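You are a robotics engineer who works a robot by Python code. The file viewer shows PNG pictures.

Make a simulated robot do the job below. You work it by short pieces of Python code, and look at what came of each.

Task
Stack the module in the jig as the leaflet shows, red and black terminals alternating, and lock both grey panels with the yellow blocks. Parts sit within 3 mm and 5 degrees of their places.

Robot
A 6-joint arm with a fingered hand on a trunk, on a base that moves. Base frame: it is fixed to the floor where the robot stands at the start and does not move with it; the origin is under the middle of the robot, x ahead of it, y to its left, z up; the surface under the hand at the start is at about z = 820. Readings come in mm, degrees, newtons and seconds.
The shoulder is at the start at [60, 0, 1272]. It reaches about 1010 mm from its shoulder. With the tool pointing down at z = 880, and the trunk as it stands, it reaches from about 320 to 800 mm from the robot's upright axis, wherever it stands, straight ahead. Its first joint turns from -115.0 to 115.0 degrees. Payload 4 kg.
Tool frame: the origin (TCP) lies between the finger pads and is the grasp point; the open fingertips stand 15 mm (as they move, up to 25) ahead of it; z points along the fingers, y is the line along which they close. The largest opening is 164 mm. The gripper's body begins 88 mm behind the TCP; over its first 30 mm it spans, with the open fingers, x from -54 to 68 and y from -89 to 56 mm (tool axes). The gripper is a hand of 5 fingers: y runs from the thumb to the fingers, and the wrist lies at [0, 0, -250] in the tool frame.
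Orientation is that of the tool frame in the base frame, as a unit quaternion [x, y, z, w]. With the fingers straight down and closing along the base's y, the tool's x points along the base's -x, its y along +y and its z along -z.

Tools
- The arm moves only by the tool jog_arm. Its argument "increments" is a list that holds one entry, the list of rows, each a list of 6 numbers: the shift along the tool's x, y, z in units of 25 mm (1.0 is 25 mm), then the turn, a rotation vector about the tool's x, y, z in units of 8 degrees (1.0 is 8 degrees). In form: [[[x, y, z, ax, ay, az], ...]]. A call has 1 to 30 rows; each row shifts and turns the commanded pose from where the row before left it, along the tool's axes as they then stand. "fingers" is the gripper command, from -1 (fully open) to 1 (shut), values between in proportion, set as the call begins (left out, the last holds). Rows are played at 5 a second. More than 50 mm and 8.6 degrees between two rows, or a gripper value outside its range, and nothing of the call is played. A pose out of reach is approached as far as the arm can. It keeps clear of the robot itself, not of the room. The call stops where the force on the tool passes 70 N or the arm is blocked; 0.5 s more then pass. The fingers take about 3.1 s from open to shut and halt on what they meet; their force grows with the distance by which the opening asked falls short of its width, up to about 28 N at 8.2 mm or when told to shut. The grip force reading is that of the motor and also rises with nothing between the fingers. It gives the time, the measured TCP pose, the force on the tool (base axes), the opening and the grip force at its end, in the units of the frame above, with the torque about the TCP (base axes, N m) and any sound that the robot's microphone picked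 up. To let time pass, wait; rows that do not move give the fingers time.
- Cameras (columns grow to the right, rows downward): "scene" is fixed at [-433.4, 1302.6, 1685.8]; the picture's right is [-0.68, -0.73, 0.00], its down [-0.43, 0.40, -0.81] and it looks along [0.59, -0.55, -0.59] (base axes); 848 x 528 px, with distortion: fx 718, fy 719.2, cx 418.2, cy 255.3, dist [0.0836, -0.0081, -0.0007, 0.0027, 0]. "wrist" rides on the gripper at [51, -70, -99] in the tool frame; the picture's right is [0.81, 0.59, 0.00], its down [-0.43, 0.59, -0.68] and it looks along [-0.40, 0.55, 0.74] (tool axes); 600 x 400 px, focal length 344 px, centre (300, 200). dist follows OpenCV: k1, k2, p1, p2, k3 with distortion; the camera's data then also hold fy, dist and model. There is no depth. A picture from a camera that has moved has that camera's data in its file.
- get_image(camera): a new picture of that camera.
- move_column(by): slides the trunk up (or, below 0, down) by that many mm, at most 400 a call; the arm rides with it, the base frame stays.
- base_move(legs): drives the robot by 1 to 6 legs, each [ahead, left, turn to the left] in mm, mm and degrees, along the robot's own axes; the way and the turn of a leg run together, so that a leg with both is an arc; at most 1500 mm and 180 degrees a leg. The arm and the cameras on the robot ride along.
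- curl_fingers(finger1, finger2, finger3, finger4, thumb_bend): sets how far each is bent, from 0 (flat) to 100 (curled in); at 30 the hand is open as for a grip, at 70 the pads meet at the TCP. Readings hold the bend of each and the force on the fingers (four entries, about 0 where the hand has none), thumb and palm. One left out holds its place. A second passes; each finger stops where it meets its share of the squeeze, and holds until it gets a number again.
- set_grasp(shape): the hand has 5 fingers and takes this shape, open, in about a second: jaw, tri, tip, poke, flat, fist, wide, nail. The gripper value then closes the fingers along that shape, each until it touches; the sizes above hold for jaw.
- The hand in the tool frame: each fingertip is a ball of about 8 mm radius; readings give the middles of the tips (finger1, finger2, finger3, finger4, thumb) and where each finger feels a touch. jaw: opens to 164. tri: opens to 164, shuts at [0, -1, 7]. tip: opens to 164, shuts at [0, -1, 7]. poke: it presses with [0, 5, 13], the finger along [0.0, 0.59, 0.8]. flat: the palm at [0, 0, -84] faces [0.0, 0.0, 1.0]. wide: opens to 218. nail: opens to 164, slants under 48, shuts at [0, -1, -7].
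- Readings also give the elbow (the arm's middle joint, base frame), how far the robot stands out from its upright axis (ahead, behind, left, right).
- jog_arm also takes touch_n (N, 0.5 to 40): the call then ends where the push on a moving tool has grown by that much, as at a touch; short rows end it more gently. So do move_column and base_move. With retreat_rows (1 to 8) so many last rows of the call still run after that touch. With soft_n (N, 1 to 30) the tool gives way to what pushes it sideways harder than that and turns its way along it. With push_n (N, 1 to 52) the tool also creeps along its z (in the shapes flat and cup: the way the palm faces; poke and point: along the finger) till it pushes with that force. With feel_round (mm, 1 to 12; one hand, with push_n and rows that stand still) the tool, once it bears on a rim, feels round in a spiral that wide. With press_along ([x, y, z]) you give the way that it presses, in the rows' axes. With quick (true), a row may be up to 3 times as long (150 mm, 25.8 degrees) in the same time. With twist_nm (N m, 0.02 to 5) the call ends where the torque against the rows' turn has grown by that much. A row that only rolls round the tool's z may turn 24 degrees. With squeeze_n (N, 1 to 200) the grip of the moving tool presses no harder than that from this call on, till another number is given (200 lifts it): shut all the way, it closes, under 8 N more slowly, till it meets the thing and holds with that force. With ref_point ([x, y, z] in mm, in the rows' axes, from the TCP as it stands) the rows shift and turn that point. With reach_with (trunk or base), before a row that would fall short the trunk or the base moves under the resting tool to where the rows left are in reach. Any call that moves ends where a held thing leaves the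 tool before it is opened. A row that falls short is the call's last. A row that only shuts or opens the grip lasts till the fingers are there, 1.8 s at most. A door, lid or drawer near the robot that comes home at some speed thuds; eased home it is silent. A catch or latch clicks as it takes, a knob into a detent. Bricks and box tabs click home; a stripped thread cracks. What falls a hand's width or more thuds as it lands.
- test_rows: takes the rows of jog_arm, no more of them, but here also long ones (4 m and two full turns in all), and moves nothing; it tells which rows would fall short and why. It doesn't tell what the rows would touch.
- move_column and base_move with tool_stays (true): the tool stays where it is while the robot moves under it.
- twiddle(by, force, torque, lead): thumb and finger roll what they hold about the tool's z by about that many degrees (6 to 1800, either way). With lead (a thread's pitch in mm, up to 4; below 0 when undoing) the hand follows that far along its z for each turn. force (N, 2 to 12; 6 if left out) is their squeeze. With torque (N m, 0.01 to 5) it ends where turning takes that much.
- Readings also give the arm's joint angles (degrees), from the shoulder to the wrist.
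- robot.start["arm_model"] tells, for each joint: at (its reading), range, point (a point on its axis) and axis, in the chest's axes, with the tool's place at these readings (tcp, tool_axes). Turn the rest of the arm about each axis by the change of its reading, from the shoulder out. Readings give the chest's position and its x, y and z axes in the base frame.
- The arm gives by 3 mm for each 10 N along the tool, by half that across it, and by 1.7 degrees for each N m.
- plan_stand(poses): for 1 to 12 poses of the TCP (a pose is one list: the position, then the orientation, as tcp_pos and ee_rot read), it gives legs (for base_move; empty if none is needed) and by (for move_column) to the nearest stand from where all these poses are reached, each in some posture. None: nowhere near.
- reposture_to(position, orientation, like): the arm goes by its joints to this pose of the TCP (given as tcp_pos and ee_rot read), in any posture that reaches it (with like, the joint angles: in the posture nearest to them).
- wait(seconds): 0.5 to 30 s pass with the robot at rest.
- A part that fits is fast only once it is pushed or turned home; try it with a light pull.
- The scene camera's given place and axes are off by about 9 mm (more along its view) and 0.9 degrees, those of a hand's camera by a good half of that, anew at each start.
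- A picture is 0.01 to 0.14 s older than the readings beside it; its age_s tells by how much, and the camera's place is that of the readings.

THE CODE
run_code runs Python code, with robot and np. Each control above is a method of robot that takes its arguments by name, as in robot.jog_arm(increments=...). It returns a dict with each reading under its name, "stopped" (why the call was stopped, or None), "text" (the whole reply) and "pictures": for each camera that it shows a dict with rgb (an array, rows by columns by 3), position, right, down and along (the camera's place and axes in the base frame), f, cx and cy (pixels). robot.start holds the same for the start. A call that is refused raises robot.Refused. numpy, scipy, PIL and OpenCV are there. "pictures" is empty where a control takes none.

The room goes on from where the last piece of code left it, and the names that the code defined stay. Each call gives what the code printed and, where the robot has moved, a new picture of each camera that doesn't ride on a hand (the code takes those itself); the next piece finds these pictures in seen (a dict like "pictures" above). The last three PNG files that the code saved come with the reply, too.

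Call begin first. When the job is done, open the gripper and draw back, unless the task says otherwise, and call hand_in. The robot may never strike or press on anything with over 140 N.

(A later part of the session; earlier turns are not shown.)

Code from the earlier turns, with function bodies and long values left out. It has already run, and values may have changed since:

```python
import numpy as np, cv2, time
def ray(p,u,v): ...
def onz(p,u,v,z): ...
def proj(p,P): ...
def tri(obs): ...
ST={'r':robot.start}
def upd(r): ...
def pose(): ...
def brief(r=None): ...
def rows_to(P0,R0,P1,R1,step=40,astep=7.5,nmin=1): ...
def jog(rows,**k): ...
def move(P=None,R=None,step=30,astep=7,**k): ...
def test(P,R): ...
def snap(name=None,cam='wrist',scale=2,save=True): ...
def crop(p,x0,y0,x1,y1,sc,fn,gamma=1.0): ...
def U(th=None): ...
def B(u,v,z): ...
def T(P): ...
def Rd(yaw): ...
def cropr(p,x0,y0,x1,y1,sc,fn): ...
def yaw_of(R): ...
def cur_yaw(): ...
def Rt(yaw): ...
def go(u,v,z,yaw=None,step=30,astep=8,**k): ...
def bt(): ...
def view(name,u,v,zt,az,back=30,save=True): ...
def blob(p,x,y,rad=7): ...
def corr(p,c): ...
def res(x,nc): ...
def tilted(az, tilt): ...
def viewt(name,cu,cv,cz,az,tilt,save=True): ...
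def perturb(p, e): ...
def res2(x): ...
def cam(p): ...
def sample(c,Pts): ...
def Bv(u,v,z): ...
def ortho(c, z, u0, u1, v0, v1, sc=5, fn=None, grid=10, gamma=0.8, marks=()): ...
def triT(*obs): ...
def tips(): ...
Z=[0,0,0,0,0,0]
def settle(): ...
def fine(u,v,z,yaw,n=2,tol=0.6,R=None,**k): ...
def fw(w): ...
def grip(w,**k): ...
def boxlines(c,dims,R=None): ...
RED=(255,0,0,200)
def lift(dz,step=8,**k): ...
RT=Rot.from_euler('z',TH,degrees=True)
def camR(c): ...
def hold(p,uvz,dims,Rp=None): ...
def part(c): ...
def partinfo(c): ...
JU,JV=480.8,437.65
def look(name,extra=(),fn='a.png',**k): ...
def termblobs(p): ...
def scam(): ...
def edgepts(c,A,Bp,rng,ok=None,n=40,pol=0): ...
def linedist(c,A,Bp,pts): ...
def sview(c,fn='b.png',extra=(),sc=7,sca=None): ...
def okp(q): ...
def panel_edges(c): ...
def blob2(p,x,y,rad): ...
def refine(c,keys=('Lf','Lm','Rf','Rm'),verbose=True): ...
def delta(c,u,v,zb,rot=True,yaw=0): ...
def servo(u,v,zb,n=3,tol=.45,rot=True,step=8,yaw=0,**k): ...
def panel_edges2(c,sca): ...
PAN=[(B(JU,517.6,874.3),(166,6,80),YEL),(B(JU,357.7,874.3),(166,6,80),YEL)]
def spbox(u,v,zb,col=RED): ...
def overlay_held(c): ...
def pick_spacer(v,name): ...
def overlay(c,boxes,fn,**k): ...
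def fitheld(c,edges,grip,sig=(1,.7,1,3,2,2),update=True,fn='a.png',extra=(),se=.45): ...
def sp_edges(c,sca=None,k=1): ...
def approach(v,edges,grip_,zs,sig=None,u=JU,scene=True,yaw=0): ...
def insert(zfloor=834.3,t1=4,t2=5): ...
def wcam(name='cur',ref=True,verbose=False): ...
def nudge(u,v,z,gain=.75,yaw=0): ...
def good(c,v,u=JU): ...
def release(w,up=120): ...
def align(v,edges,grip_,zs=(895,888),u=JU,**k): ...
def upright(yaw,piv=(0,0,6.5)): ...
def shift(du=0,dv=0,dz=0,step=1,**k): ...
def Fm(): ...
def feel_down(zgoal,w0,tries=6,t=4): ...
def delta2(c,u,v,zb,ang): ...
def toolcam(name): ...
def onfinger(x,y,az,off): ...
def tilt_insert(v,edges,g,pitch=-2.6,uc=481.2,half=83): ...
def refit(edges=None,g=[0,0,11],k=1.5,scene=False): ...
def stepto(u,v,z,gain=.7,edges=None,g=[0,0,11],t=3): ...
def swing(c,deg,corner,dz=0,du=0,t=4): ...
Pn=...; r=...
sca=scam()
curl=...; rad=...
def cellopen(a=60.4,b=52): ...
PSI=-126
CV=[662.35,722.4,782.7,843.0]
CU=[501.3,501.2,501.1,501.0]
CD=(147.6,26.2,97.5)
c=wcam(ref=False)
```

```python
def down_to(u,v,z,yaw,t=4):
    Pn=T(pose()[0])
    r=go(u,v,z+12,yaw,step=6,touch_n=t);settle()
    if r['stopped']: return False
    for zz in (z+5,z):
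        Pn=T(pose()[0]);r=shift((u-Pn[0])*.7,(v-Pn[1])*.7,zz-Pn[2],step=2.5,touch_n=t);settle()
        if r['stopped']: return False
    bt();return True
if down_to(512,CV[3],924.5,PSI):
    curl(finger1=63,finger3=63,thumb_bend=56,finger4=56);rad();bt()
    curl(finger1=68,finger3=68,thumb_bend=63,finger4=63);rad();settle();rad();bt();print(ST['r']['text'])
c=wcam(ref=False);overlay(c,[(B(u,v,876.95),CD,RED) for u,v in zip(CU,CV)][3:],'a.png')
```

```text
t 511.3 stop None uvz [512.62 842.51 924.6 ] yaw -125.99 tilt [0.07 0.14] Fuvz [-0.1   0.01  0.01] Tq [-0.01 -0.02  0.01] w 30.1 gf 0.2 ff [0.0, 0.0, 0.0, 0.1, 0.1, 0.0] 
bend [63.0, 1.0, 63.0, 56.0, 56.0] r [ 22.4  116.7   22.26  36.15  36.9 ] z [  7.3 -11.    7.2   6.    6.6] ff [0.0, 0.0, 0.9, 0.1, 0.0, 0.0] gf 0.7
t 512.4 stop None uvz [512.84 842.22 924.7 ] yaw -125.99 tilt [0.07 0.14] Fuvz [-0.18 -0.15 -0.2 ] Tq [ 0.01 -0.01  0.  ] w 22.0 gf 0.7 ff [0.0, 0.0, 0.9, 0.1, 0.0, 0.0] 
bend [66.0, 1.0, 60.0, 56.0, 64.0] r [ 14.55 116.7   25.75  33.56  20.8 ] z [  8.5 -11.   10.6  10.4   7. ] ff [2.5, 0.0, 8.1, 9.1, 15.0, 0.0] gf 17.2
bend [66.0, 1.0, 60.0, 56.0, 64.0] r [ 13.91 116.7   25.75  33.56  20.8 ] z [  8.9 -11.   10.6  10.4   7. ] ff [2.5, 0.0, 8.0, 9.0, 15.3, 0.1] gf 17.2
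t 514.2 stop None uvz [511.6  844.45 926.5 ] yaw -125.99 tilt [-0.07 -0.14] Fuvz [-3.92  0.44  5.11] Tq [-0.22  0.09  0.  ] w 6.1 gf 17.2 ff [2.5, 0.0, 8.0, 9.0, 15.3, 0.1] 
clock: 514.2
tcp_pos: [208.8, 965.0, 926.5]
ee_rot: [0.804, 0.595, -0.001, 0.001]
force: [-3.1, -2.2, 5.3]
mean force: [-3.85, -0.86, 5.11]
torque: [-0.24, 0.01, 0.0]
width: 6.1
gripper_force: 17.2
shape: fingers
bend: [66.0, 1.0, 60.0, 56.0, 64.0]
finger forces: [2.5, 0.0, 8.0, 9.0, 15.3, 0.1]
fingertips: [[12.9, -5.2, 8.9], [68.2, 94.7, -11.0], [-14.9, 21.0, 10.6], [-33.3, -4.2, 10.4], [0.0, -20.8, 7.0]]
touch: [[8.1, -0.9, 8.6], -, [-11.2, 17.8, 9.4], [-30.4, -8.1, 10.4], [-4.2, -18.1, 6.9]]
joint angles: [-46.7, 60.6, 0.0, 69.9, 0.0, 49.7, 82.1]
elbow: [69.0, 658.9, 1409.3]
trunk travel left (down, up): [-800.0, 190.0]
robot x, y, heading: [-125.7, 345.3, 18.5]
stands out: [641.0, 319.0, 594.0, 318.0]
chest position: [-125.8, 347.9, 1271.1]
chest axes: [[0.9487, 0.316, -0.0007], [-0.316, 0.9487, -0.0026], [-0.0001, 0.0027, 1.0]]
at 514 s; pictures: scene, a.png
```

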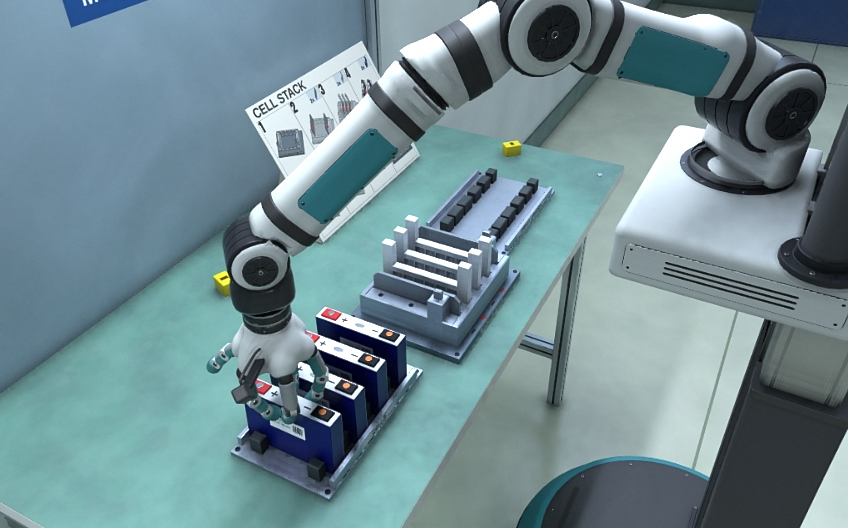

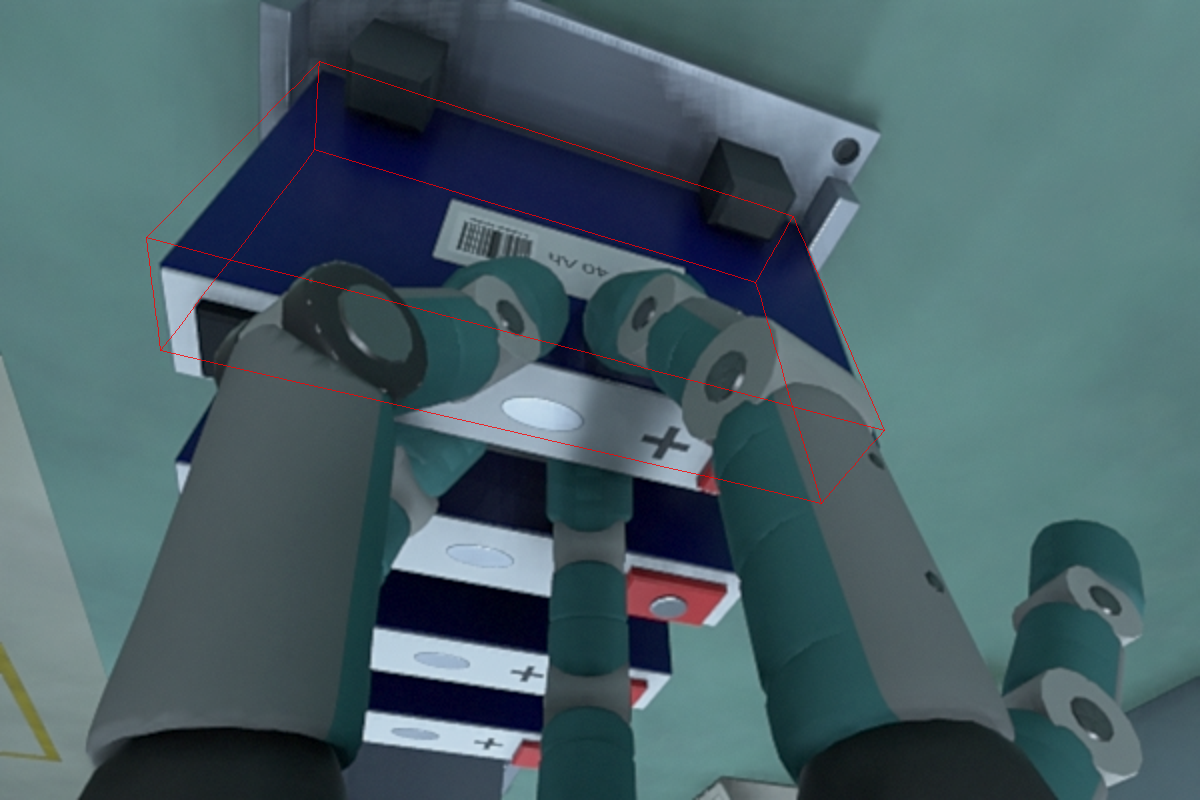

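```python
curl(finger1=63,thumb_bend=56);rad();bt()
cellopen();settle();rad();bt()
c=wcam(ref=False);overlay(c,[(B(u,v,876.95),CD,RED) for u,v in zip(CU,CV)][3:],'b.png')
Pn=T(pose()[0]);shift((512-Pn[0])*.7,(843-Pn[1])*.7,0);settle();bt()
curl(finger1=63,finger3=63,thumb_bend=56,finger4=56);rad()
for a,b,t_ in ((64,57.5,57),(65,59,58),(66,60.5,58.5)):
    curl(finger1=a,finger3=a,thumb_bend=t_,finger4=b);rad();bt()
c=wcam(ref=False);overlay(c,[(B(u,v,876.95),CD,RED) for u,v in zip(CU,CV)][3:],'a.png')
```

```text
bend [63.0, 1.0, 60.0, 56.0, 56.0] r [ 21.49 116.7   25.75  35.95  38.11] z [  8.  -11.   10.6  10.9   6.2] ff [0.0, 0.0, 0.1, 0.0, 0.0, 0.0] gf 0.0
t 515.4 stop None uvz [511.2  842.68 924.7 ] yaw -125.99 tilt [0.04 0.25] Fuvz [-0.21  0.54  0.76] Tq [ 0.02 -0.02 -0.02] w 22.0 gf 0.0 ff [0.0, 0.0, 0.1, 0.0, 0.0, 0.0] 
bend [60.0, 1.0, 60.0, 52.0, 52.0] r [ 28.5  116.7   28.55  44.37  45.5 ] z [  7.3 -11.    5.8   6.6   7.3] ff [0.0, 0.0, 0.0, 0.0, 0.0, 0.0] gf 0.1
t 516.7 stop None uvz [511.2  842.68 924.7 ] yaw -125.99 tilt [0.04 0.25] Fuvz [-0.13 -0.16 -0.01] Tq [ 0.01 -0.    0.  ] w 29.4 gf 0.1 ff [0.0, 0.0, 0.0, 0.0, 0.0, 0.0] 
t 517.5 stop None uvz [511.23 842.77 924.8 ] yaw -125.99 tilt [0.04 0.25] Fuvz [-0.2   0.05  0.14] Tq [ 0.02 -0.02 -0.02] w 29.4 gf 0.0 ff [0.1, 0.0, 0.0, 0.1, 0.0, 0.1] 
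bend [63.0, 1.0, 64.0, 56.0, 56.0] r [ 22.48 116.7   21.46  37.13  37.  ] z [  7.7 -11.    8.    7.1   7. ] ff [0.1, 0.0, 1.1, 0.1, 0.2, 0.1] gf 0.1
bend [65.0, 1.0, 63.0, 57.0, 56.0] r [ 18.47 116.7   21.95  35.6   37.  ] z [  5.9 -11.    6.2   7.2   7. ] ff [3.2, 0.0, 2.3, 1.4, 0.0, 0.1] gf 3.8
t 520.1 stop None uvz [513.2  843.58 924.8 ] yaw -125.99 tilt [-0.03  0.11] Fuvz [ 1.22 -1.16  0.29] Tq [-0.02  0.03  0.03] w 21.0 gf 3.8 ff [3.2, 0.0, 2.3, 1.4, 0.0, 0.1] 
bend [64.0, 1.0, 63.0, 58.0, 57.0] r [ 20.46 116.7   22.43  33.05  34.1 ] z [  7.2 -11.    7.8   7.    7. ] ff [1.6, 0.1, 1.1, 1.9, 0.4, 0.1] gf 2.2
t 521.3 stop None uvz [512.92 843.36 925.2 ] yaw -125.99 tilt [-0.03  0.11] Fuvz [ 0.24 -1.21  1.76] Tq [-0.   -0.06  0.06] w 19.0 gf 2.2 ff [1.6, 0.1, 1.1, 1.9, 0.4, 0.1] 
bend [63.0, 1.0, 63.0, 57.0, 58.0] r [ 20.48 116.7   18.85  32.71  34.1 ] z [ 10.2 -11.    9.9   8.9   7. ] ff [6.6, 0.1, 5.8, 8.1, 4.7, 0.0] gf 12.9
t 522.3 stop None uvz [513.56 841.23 926.  ] yaw -125.99 tilt [0.11 0.03] Fuvz [ 0.24 -1.42  2.09] Tq [-0.12  0.02  0.04] w 17.4 gf 12.9 ff [6.6, 0.1, 5.8, 8.1, 4.7, 0.0]
at 522 s; pictures: scene, b.png, a.png
```

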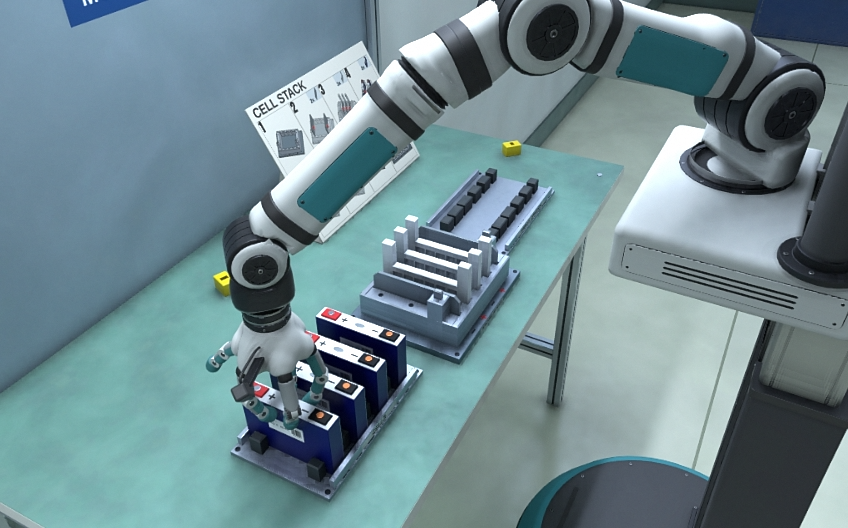

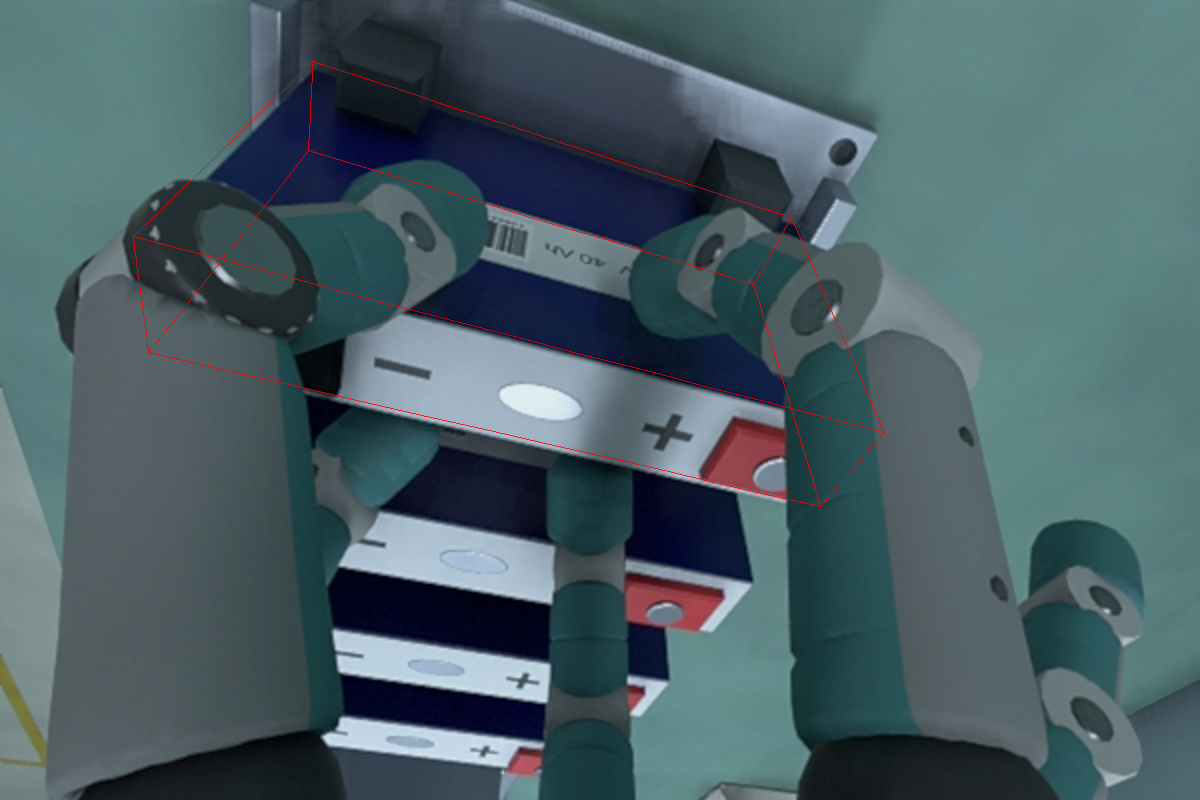

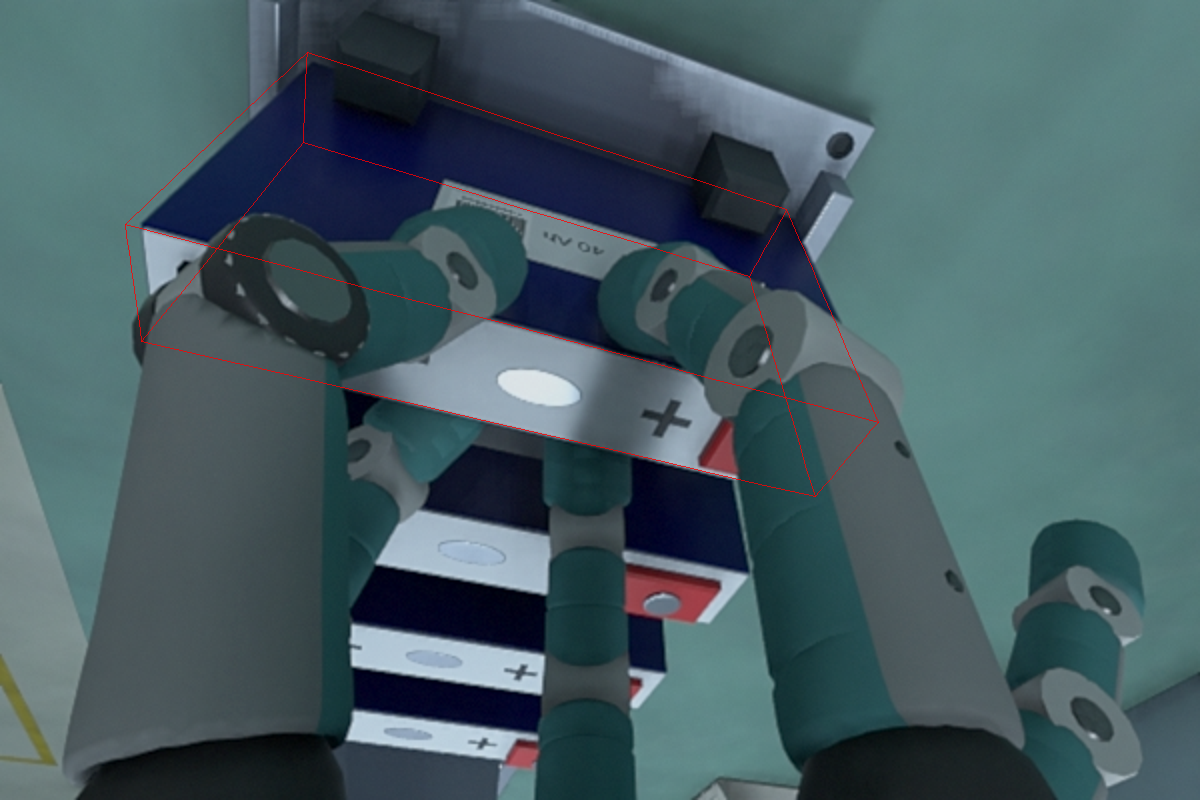

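```python
curl(finger1=67,finger3=67,thumb_bend=59.7,finger4=61.7);rad();settle();rad();bt()
snap('k4',save=False)
def cell_edges(c,sca=None,k=1,side=1):
    hx,hy,hz=np.array(CD)/2;y=side*hy
    e=[(c,[-hx+3,y,-hz],[hx-3,y,-hz],3*k,None),(c,[-hx,y,-hz+3],[-hx,y,hz-3],3*k,lambda q:q[1]<115),(c,[hx,y,-hz+3],[hx,y,hz-25],3*k,lambda q:q[1]<160),
       (c,[-hx,y,hz],[hx,y,hz],3*k,lambda q:250<q[0]<305 or q[0]<98),(c,[-hx,-y,hz],[hx,-y,hz],3*k,lambda q:185<q[0]<362)]
    return e
SIGC=(2,1.5,.5,2,1.5,2)
hold('k4',(501,843,876.95),CD);c=cam('k4');fitheld(c,cell_edges(c,k=2),[0,0,40],sig=(3,1.5,.1,1,.1,1),fn='b.png')
lift(8,step=2);settle();bt();rad()
upd(robot.wait(seconds=1.5));bt()
c=wcam(ref=False);fitheld(c,cell_edges(c,k=2),[0,0,40],sig=(2,1.5,2,2,1.5,2))
```

```text
bend [64.0, 1.0, 62.0, 58.0, 60.0] r [ 18.67 116.7   22.68  32.4   29.71] z [  7.3 -11.    9.8   8.1   7.1] ff [3.9, 0.0, 7.0, 4.0, 7.8, 0.1] gf 11.9
bend [64.0, 1.0, 62.0, 58.0, 60.0] r [ 18.67 116.7   22.68  32.4   29.71] z [  7.3 -11.    9.8   8.1   7.1] ff [4.0, 0.1, 6.8, 4.2, 7.9, 0.0] gf 11.5
t 523.7 stop None uvz [511.9  843.18 926.3 ] yaw -126.15 tilt [-0.03  0.11] Fuvz [-2.78  0.85  2.52] Tq [-0.05 -0.02 -0.08] w 15.1 gf 11.5 ff [4.0, 0.1, 6.8, 4.2, 7.9, 0.0] 
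fit [ 2.01 -0.4   0.08 -0.26 -0.05  0.12] n [25, 37, 27, 9, 21] res [ 0.54  0.29 -0.98  0.11  0.11]
part bottom [503.08 842.2  828.28] [-0.26 -0.05  0.12]
t 525.5 stop None uvz [511.43 843.34 930.4 ] yaw -125.99 tilt [0.07 0.14] Fuvz [-0.35  0.07 -7.94] Tq [-0.   -0.07  0.  ] w 13.6 gf 8.9 ff [2.6, 0.0, 4.8, 4.1, 6.2, 0.0] 
bend [64.0, 1.0, 61.0, 58.0, 60.0] r [ 18.72 116.7   22.95  32.83  27.71] z [  7.7 -11.   10.7   8.8   6.1] ff [2.6, 0.0, 4.8, 4.1, 6.2, 0.0] gf 8.9
t 527.0 stop None uvz [511.52 843.31 930.4 ] yaw -125.99 tilt [0.07 0.14] Fuvz [-0.02  0.02 -7.24] Tq [-0.01 -0.08 -0.03] w 13.6 gf 8.7 ff [2.7, 0.1, 4.8, 4.1, 6.1, 0.1] 
fit [ 0.88  0.23 -0.53  0.03  2.24  1.01] n [27, 35, 31, 8, 21] res [ 0.33  0.23 -0.21  0.36 -0.28]
part bottom [499.53 841.9  833.2 ] [-0.22  2.18  1.16]
at 527 s; pictures: scene, b.png, a.png
```

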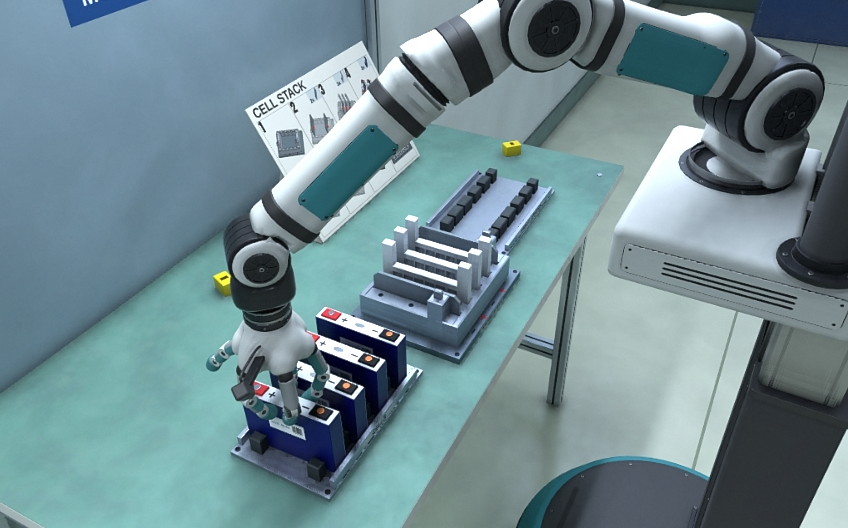

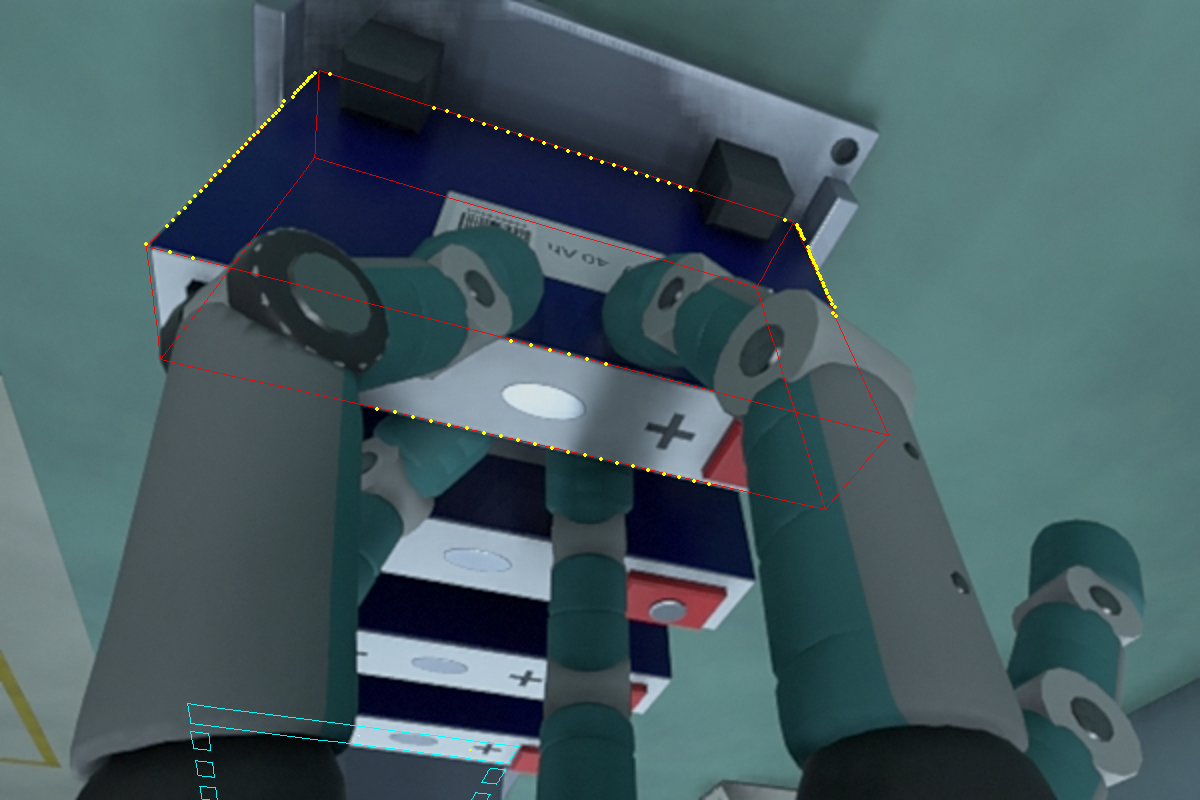

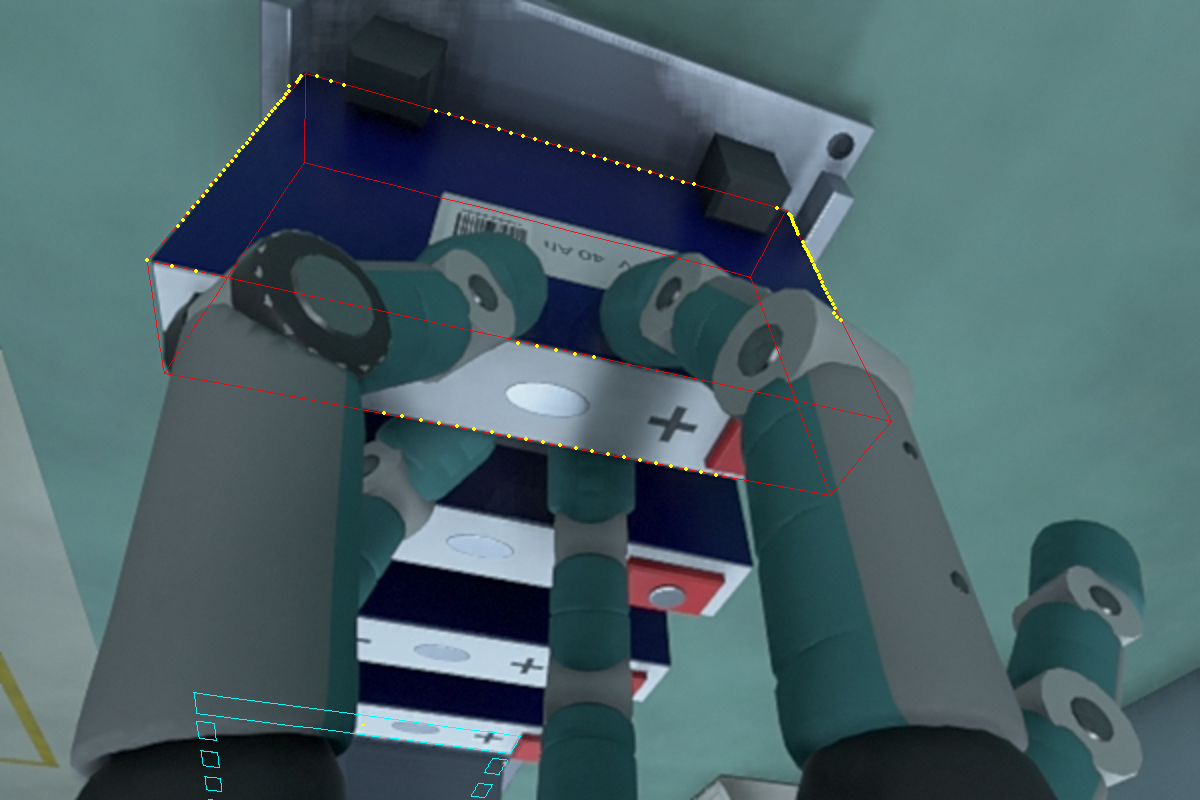

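```python
curl(finger1=72,finger3=72,finger4=70);rad();settle();rad();bt()
c=wcam(ref=False);fitheld(c,cell_edges(c,k=2),[0,0,40],sig=(2,1.5,2,2,1.5,2))
curl(finger1=72,finger3=72,finger4=70);rad();settle();rad();bt()
c=wcam(ref=False);fitheld(c,cell_edges(c,k=2),[0,0,40],sig=(2,1.5,2,2,1.5,2))
print(ST['r']['text'].split('touch')[-1][:120])
```

```text
bend [63.0, 1.0, 62.0, 57.0, 59.0] r [ 19.   116.7   20.93  31.02  30.2 ] z [ 10.8 -11.   10.7  12.    7.3] ff [4.4, 0.1, 4.8, 3.9, 3.7, 0.0] gf 8.2
bend [63.0, 1.0, 62.0, 57.0, 59.0] r [ 19.   116.7   21.15  30.45  30.71] z [ 10.8 -11.   10.5  11.6   6.2] ff [4.2, 0.0, 5.0, 4.1, 4.6, 0.0] gf 9.4
t 528.7 stop None uvz [511.74 842.71 932.5 ] yaw -125.83 tilt [-0.25  0.04] Fuvz [-1.92 -0.59  0.12] Tq [-0.02  0.06 -0.01] w 15.3 gf 9.4 ff [4.2, 0.0, 5.0, 4.1, 4.6, 0.0] 
fit [-0.63  0.08  0.94  1.86 -1.58 -0.76] n [26, 25, 29, 0, 5] res [-0.13 -0.22  0.16  0.88]
part bottom [501.1  844.48 835.95] [1.59 0.82 0.38]
bend [63.0, 1.0, 62.0, 57.0, 59.0] r [ 19.   116.7   20.91  29.87  31.5 ] z [ 10.8 -11.   10.8  12.8   7.3] ff [7.1, 0.1, 7.1, 5.0, 4.5, 0.0] gf 12.1
bend [63.0, 1.0, 62.0, 57.0, 58.0] r [ 19.   116.7   20.91  29.87  30.8 ] z [ 10.8 -11.   10.8  12.8   6.4] ff [7.0, 0.0, 7.3, 5.0, 4.7, 0.1] gf 12.2
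t 530.0 stop None uvz [511.93 842.64 932.4 ] yaw -125.83 tilt [-0.11 -0.03] Fuvz [-0.47 -0.58  0.36] Tq [-0.05  0.04 -0.01] w 14.5 gf 12.2 ff [7.0, 0.0, 7.3, 5.0, 4.7, 0.1] 
fit [-2.   -0.76 -0.59  0.48 -1.84  0.8 ] n [25, 36, 26, 2, 6] res [-0.16 -0.12  0.55  0.7 ]
part bottom [502.26 844.23 835.3 ] [ 2.   -1.13  1.13]
: [[13.5, -2.9, 10.8], -, [-8.2, 13.4, 10.9], [-25.1, -8.3, 13.6], [-3.7, -27.9, 8.3]]
joint angles: [-46.6, 59.8, 0.0,
at 530 s; pictures: scene, a.png
```

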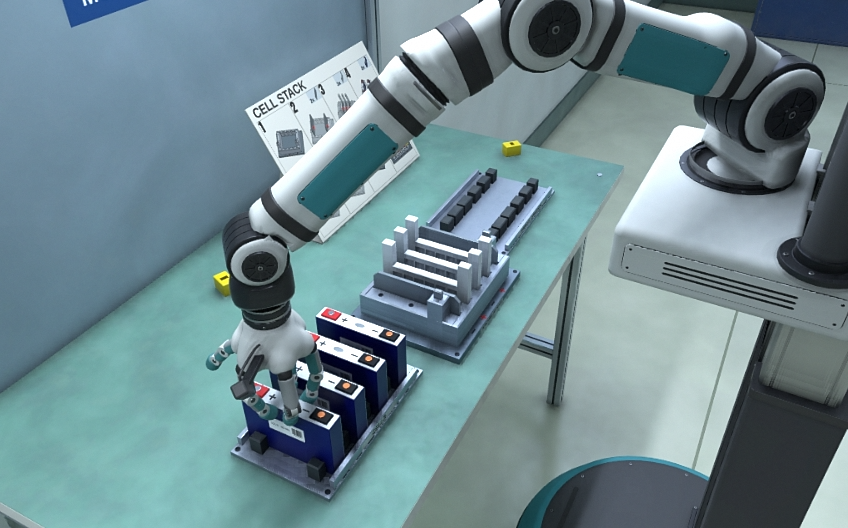

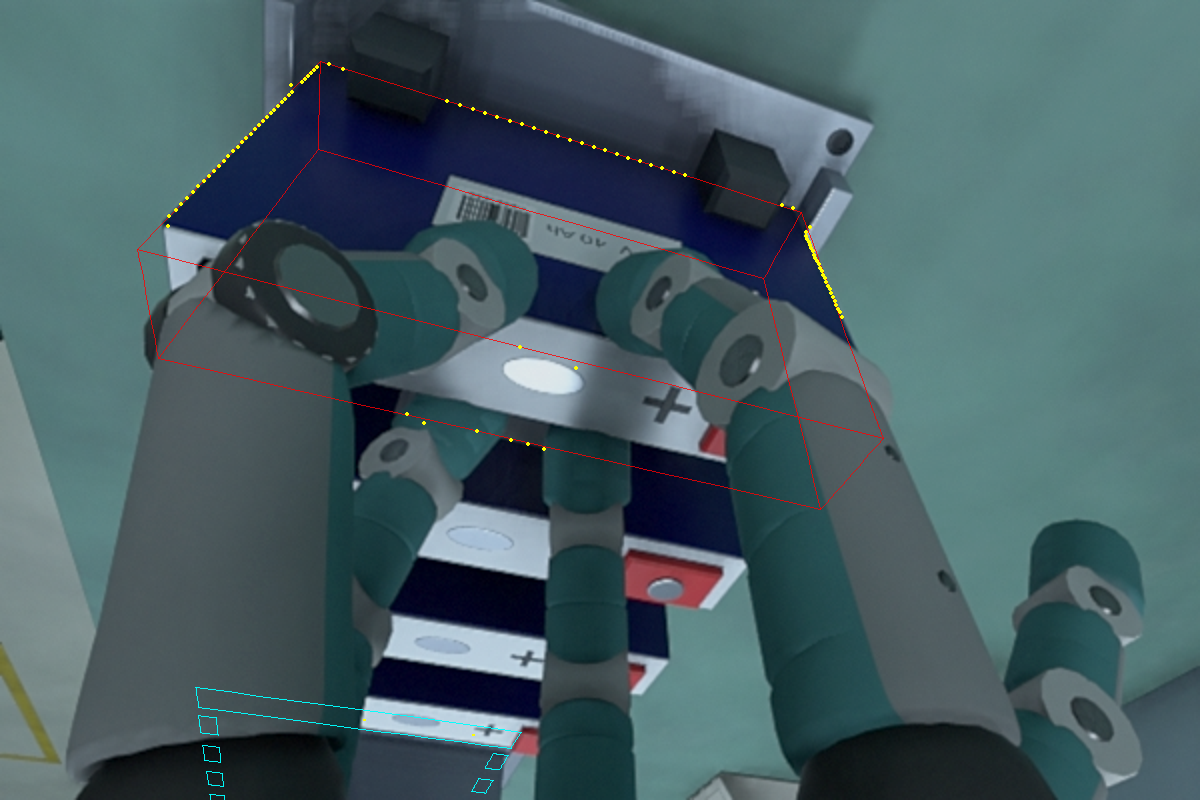

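```python
cellopen();settle();rad()
lift(20,step=5,touch_n=4);lift(60,step=15);settle()
upd(robot.set_grasp(shape='tri'));grip(40)
go(502.5,CV[3]-2,1000,-180);settle();bt()
c=wcam(ref=False);hold('cur',(502.5,843,876.95),CD)
hx,hy,hz=np.array(CD)/2
def top_edges(c,k=1):
    return [(c,[-hx+3,hy,hz],[hx-3,hy,hz],4*k,lambda q:q[0]>295 or q[1]<120),(c,[-hx+3,-hy,hz],[hx-3,-hy,hz],4*k,lambda q:q[0]>295 or q[1]<120),(c,[hx,-hy+1,hz],[hx,hy-1,hz],4*k,None),(c,[-hx,-hy+1,hz],[-hx,hy-1,hz],4*k,lambda q:q[1]<120)]
fitheld(c,top_edges(c),[0,0,0],sig=(3,2,.05,.05,.05,2))
```

```text
bend [60.0, 1.0, 60.0, 52.0, 52.0] r [ 28.46 116.7   28.68  45.16  44.4 ] z [  7.1 -11.    6.6   6.9   6.7] ff [0.0, 0.0, 0.0, 0.0, 0.0, 0.0] gf 0.0
t 542.1 stop None uvz [ 500.41  842.38 1000.7 ] yaw -180.00 tilt [-0.11  0.02] Fuvz [ 0.07 -0.04 -0.11] Tq [-0.03  0.02  0.  ] w 40.1 gf 0.1 ff [0.1, 0.0, 0.0, 0.0, 0.1, 0.0] 
fit [ 0.45  0.06  0.   -0.    0.    0.75] n [26, 23, 40, 0] res [-0.19  0.21 -0.02]
part bottom [502.95 843.06 828.2 ] [-0.    0.    0.75]
at 542 s; pictures: scene, a.png
```

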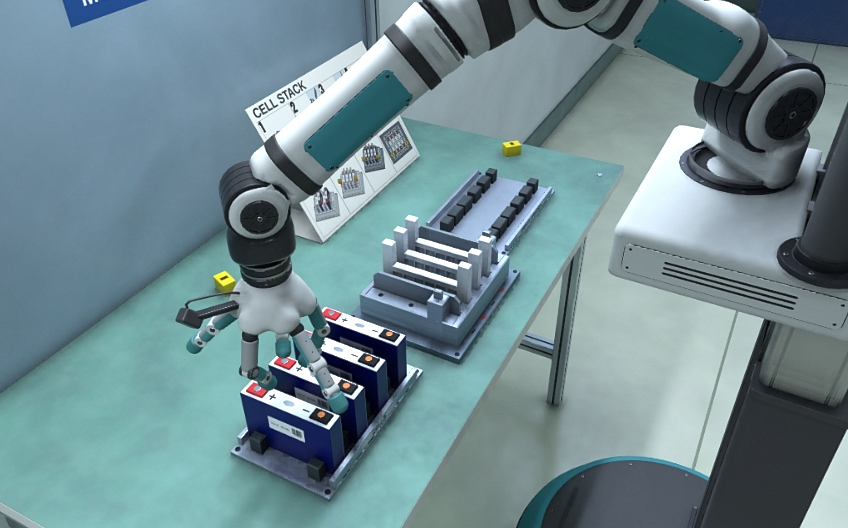

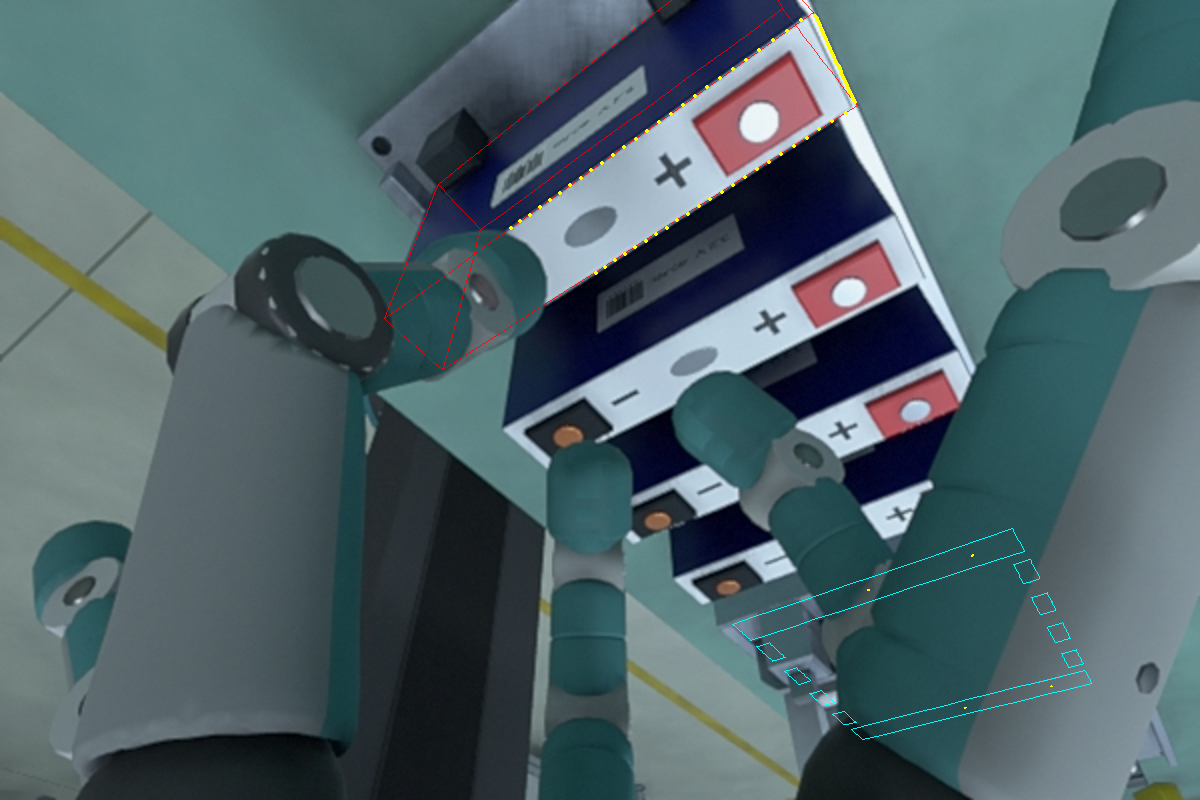

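```python
go(503,840.8,960,-180,step=12);settle()
if down_to(503,840.8,924.5,-180):
    for w in (30,26,22,19):
        grip(w);settle();rad();print(w,ST['r']['width'])
    bt()
```

```text
t 548.8 stop None uvz [501.59 839.64 927.  ] yaw -179.89 tilt [0. 0.] Fuvz [ 0.13 -0.18  0.05] Tq [ 0.02 -0.02 -0.02] w 40.1 gf 0.0 ff [0.1, 0.0, 0.0, 0.1, 0.1, 0.1] 
bend [14.0, 63.0, 63.0, 15.0, 63.0] r [110.14  22.39  22.98 108.28  22.2 ] z [-2.7  6.1  5.7 -3.5  5.8] ff [0.0, 0.7, 1.1, 0.0, 2.0, 0.0] gf 3.9
30 31.0
bend [27.0, 65.0, 64.0, 27.0, 63.0] r [93.51 20.45 20.92 95.13 21.1 ] z [4.3 4.6 4.9 4.9 6.5] ff [0.0, 6.3, 6.8, 0.0, 12.4, 0.0] gf 15.1
26 30.9
bend [27.0, 65.0, 65.0, 27.0, 63.0] r [93.51 19.03 20.47 93.36 21.1 ] z [4.3 5.4 4.2 4.6 6.5] ff [0.0, 11.9, 12.1, 0.1, 24.2, 0.0] gf 26.9
22 30.1
bend [27.0, 65.0, 65.0, 27.0, 63.0] r [93.51 19.03 20.47 93.36 21.1 ] z [4.3 5.4 4.2 4.6 6.5] ff [0.0, 12.7, 12.4, 0.0, 25.4, 0.0] gf 28.1
19 29.9
t 558.0 stop None uvz [501.43 839.49 926.9 ] yaw -179.89 tilt [-0.02 -0.11] Fuvz [ 0.11 -0.06 -2.62] Tq [-0.03  0.   -0.02] w 29.9 gf 28.1 ff [0.0, 12.7, 12.4, 0.0, 25.4, 0.0]
at 558 s; pictures: scene
```

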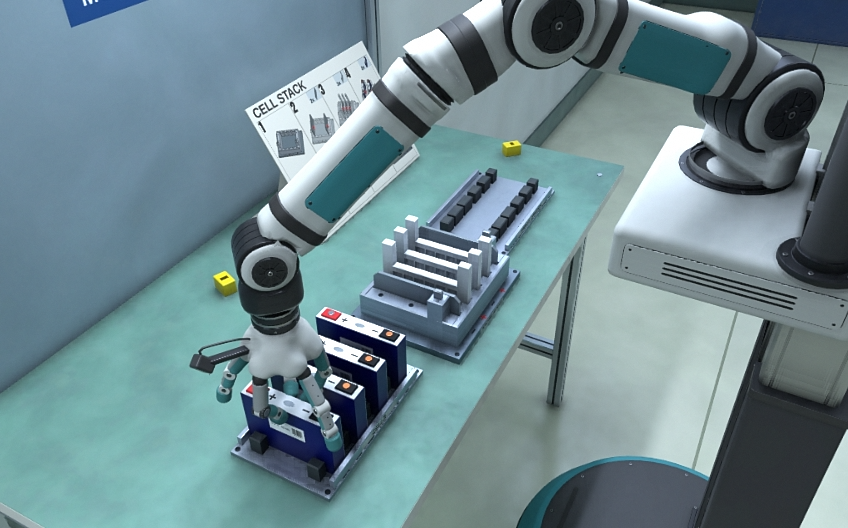

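```python
grip(28.2);settle();rad();bt()
for i in range(7):
    shift(0,0,-1.5);F=Fm();print(T(pose()[0]),F,ST['r']['finger forces'],np.array(ST['r']['fingertips'])[:,2])
    if F[2]>22 or pose()[0][2]<922.5: break
```

```text
bend [22.0, 63.0, 63.0, 22.0, 63.0] r [98.63 21.5  21.5  99.83 21.6 ] z [3.2 7.  5.4 3.4 6.9] ff [0.1, 2.4, 2.7, 0.0, 3.6, 0.1] gf 4.0
t 561.1 stop None uvz [501.56 839.87 928.2 ] yaw -179.89 tilt [-0.02 -0.11] Fuvz [-0.41 -1.16  0.55] Tq [-0.02  0.01  0.04] w 29.2 gf 4.0 ff [0.1, 2.4, 2.7, 0.0, 3.6, 0.1] 
[501.82 840.62 925.4 ] [ 0.22 -1.18  2.08] [0.0, 3.7, 3.3, 0.0, 5.8, 0.1] [4.1 5.2 6.3 4.5 5.8]
[501.86 841.03 925.  ] [-0.31 -2.    4.93] [0.0, 3.8, 3.5, 0.0, 5.3, 0.1] [5.  5.2 6.3 5.3 5.8]
[502.28 842.58 923.7 ] [-0.82 -1.54  5.97] [0.0, 3.5, 3.8, 0.1, 5.6, 0.0] [5.4 5.2 6.3 5.1 5.8]
[502.87 841.21 923.8 ] [ 0.53 -1.87  7.2 ] [0.0, 4.9, 4.9, 0.1, 7.7, 0.0] [5.4 4.6 5.3 4.9 5.8]
[502.93 841.09 923.5 ] [-0.08 -1.81  9.26] [0.0, 4.9, 4.5, 0.0, 7.2, 0.1] [5.4 4.6 5.3 4.9 5.8]
[500.8  839.49 922.5 ] [-0.31 -2.12  8.51] [0.0, 6.5, 6.9, 0.0, 11.3, 0.1] [5.4 4.1 5.3 4.9 5.8]
[503.09 840.93 922.5 ] [-0.99 -2.56 10.56] [0.0, 7.1, 7.5, 0.1, 11.8, 0.0] [5.4 4.1 4.6 4.9 5.8]
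at 570 s; pictures: scene
```

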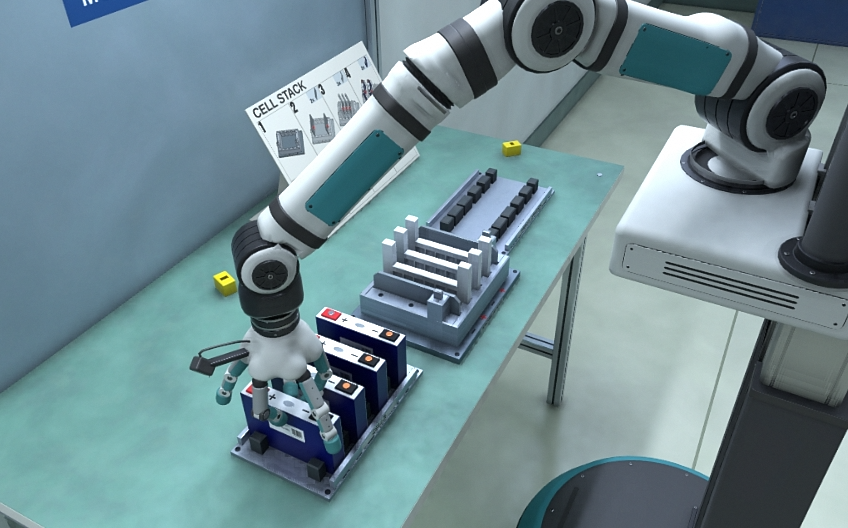

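```python
grip(38);lift(6,step=3);settle()
Pn=T(pose()[0]);shift((503-Pn[0])*.7,(840.6-Pn[1])*.7,923.5-Pn[2],step=2,touch_n=4);settle();bt()
jog([Z],fingers=1,squeeze_n=28);jog([Z]*4);bt();rad()
snap('k4',save=False);hold('k4',(503,843,876.95),CD)
def cell_edges3(c,sca=None,k=1,side=1):
    y=side*hy;s_=side
    e=[(c,[-hx+3,y,-hz],[hx-3,y,-hz],3*k,lambda q:q[0]>235 or q[1]<118),(c,[s_*hx,y,-hz+3],[s_*hx,y,hz-3],3*k,lambda q:q[0]<462 and q[1]>3),
       (c,[-hx,y,hz],[hx,y,hz],3*k,lambda q:292<q[0]<445),(c,[-hx,-y,hz],[hx,-y,hz],3*k,lambda q:225<q[0]<435)]
    if sca is not None:
        y=hy*(1 if (RT.inv()*part(c)[1]).apply([0,1,0])[1]>0 else -1);s2=np.sign(y)
        e+=[(sca,[s2*hx,y,-hz+3],[s2*hx,y,hz-30],1.5,None),(sca,[-s2*hx,-y,-hz+3],[-s2*hx,-y,hz-35],1.5,None),(sca,[-hx+5,y,-hz],[hx-5,y,-hz],1.5,None)]
    return e
c=cam('k4');fitheld(c,cell_edges3(c,k=2),[0,0,40],sig=(2,1.5,.1,1,.1,1),fn='b.png')
lift(8,step=2);settle();bt();rad()
if ST['r']['force'][2]<-5:
    lift(30,step=5);lift(110,step=12);settle();bt();rad()
c=wcam(ref=False);fitheld(c,cell_edges3(c,k=2.5),[0,0,40],sig=(1,1.5,1,3,2,2))
```

```text
t 576.3 stop None uvz [503.25 841.4  922.3 ] yaw -179.89 tilt [0. 0.] Fuvz [-0.23 -0.96  0.46] Tq [ 0.03  0.01 -0.02] w 37.1 gf 0.1 ff [0.0, 0.5, 0.6, 0.0, 0.0, 0.0] 
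t 578.6 stop None uvz [503.32 841.59 922.7 ] yaw -179.89 tilt [0. 0.] Fuvz [ 0.44  1.09 -0.07] Tq [ 0.01 -0.03  0.01] w 31.5 gf 27.8 ff [0.1, 12.3, 12.8, 0.1, 25.9, 0.1] 
bend [24.0, 63.0, 63.0, 27.0, 64.0] r [97.02 23.19 22.74 93.45 17.1 ] z [4.7 5.2 4.8 4.5 5. ] ff [0.1, 12.3, 12.8, 0.1, 25.9, 0.1] gf 27.8
fit [ 0.06 -2.24  0.    0.5  -0.01  0.18] n [26, 32, 16, 29] res [-0.01 -0.03  0.05 -0.03]
part bottom [503.07 841.53 828.21] [ 0.5  -0.01  0.18]
t 580.4 stop None uvz [503.85 840.98 932.  ] yaw -179.89 tilt [0. 0.] Fuvz [-0.18 -0.1  -7.87] Tq [-0.   -0.01  0.03] w 31.0 gf 28.0 ff [0.0, 12.9, 13.2, 0.0, 26.0, 0.0] 
bend [25.0, 63.0, 63.0, 27.0, 64.0] r [95.88 23.19 22.74 93.45 18.21] z [3.3 5.2 4.8 4.5 5.4] ff [0.0, 12.9, 13.2, 0.0, 26.0, 0.0] gf 28.0
t 584.9 stop None uvz [ 502.86  840.58 1071.9 ] yaw -179.89 tilt [0. 0.] Fuvz [-0.32  0.12 -7.2 ] Tq [-0.02  0.02  0.01] w 29.8 gf 27.5 ff [0.0, 14.1, 13.4, 0.0, 27.7, 0.0] 
bend [25.0, 64.0, 64.0, 27.0, 64.0] r [95.88 22.96 23.08 93.45 19.3 ] z [3.3 5.2 5.1 4.5 5.6] ff [0.0, 14.1, 13.4, 0.0, 27.7, 0.0] gf 27.5
fit [-0.03  1.57 -1.13 -2.43 -0.3  -0.18] n [31, 40, 15, 28] res [-0.04  0.    0.01 -0.09]
part bottom [502.85 839.61 977.28] [-1.95 -0.2  -0.05]
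at 585 s; pictures: scene, b.png, a.png
```

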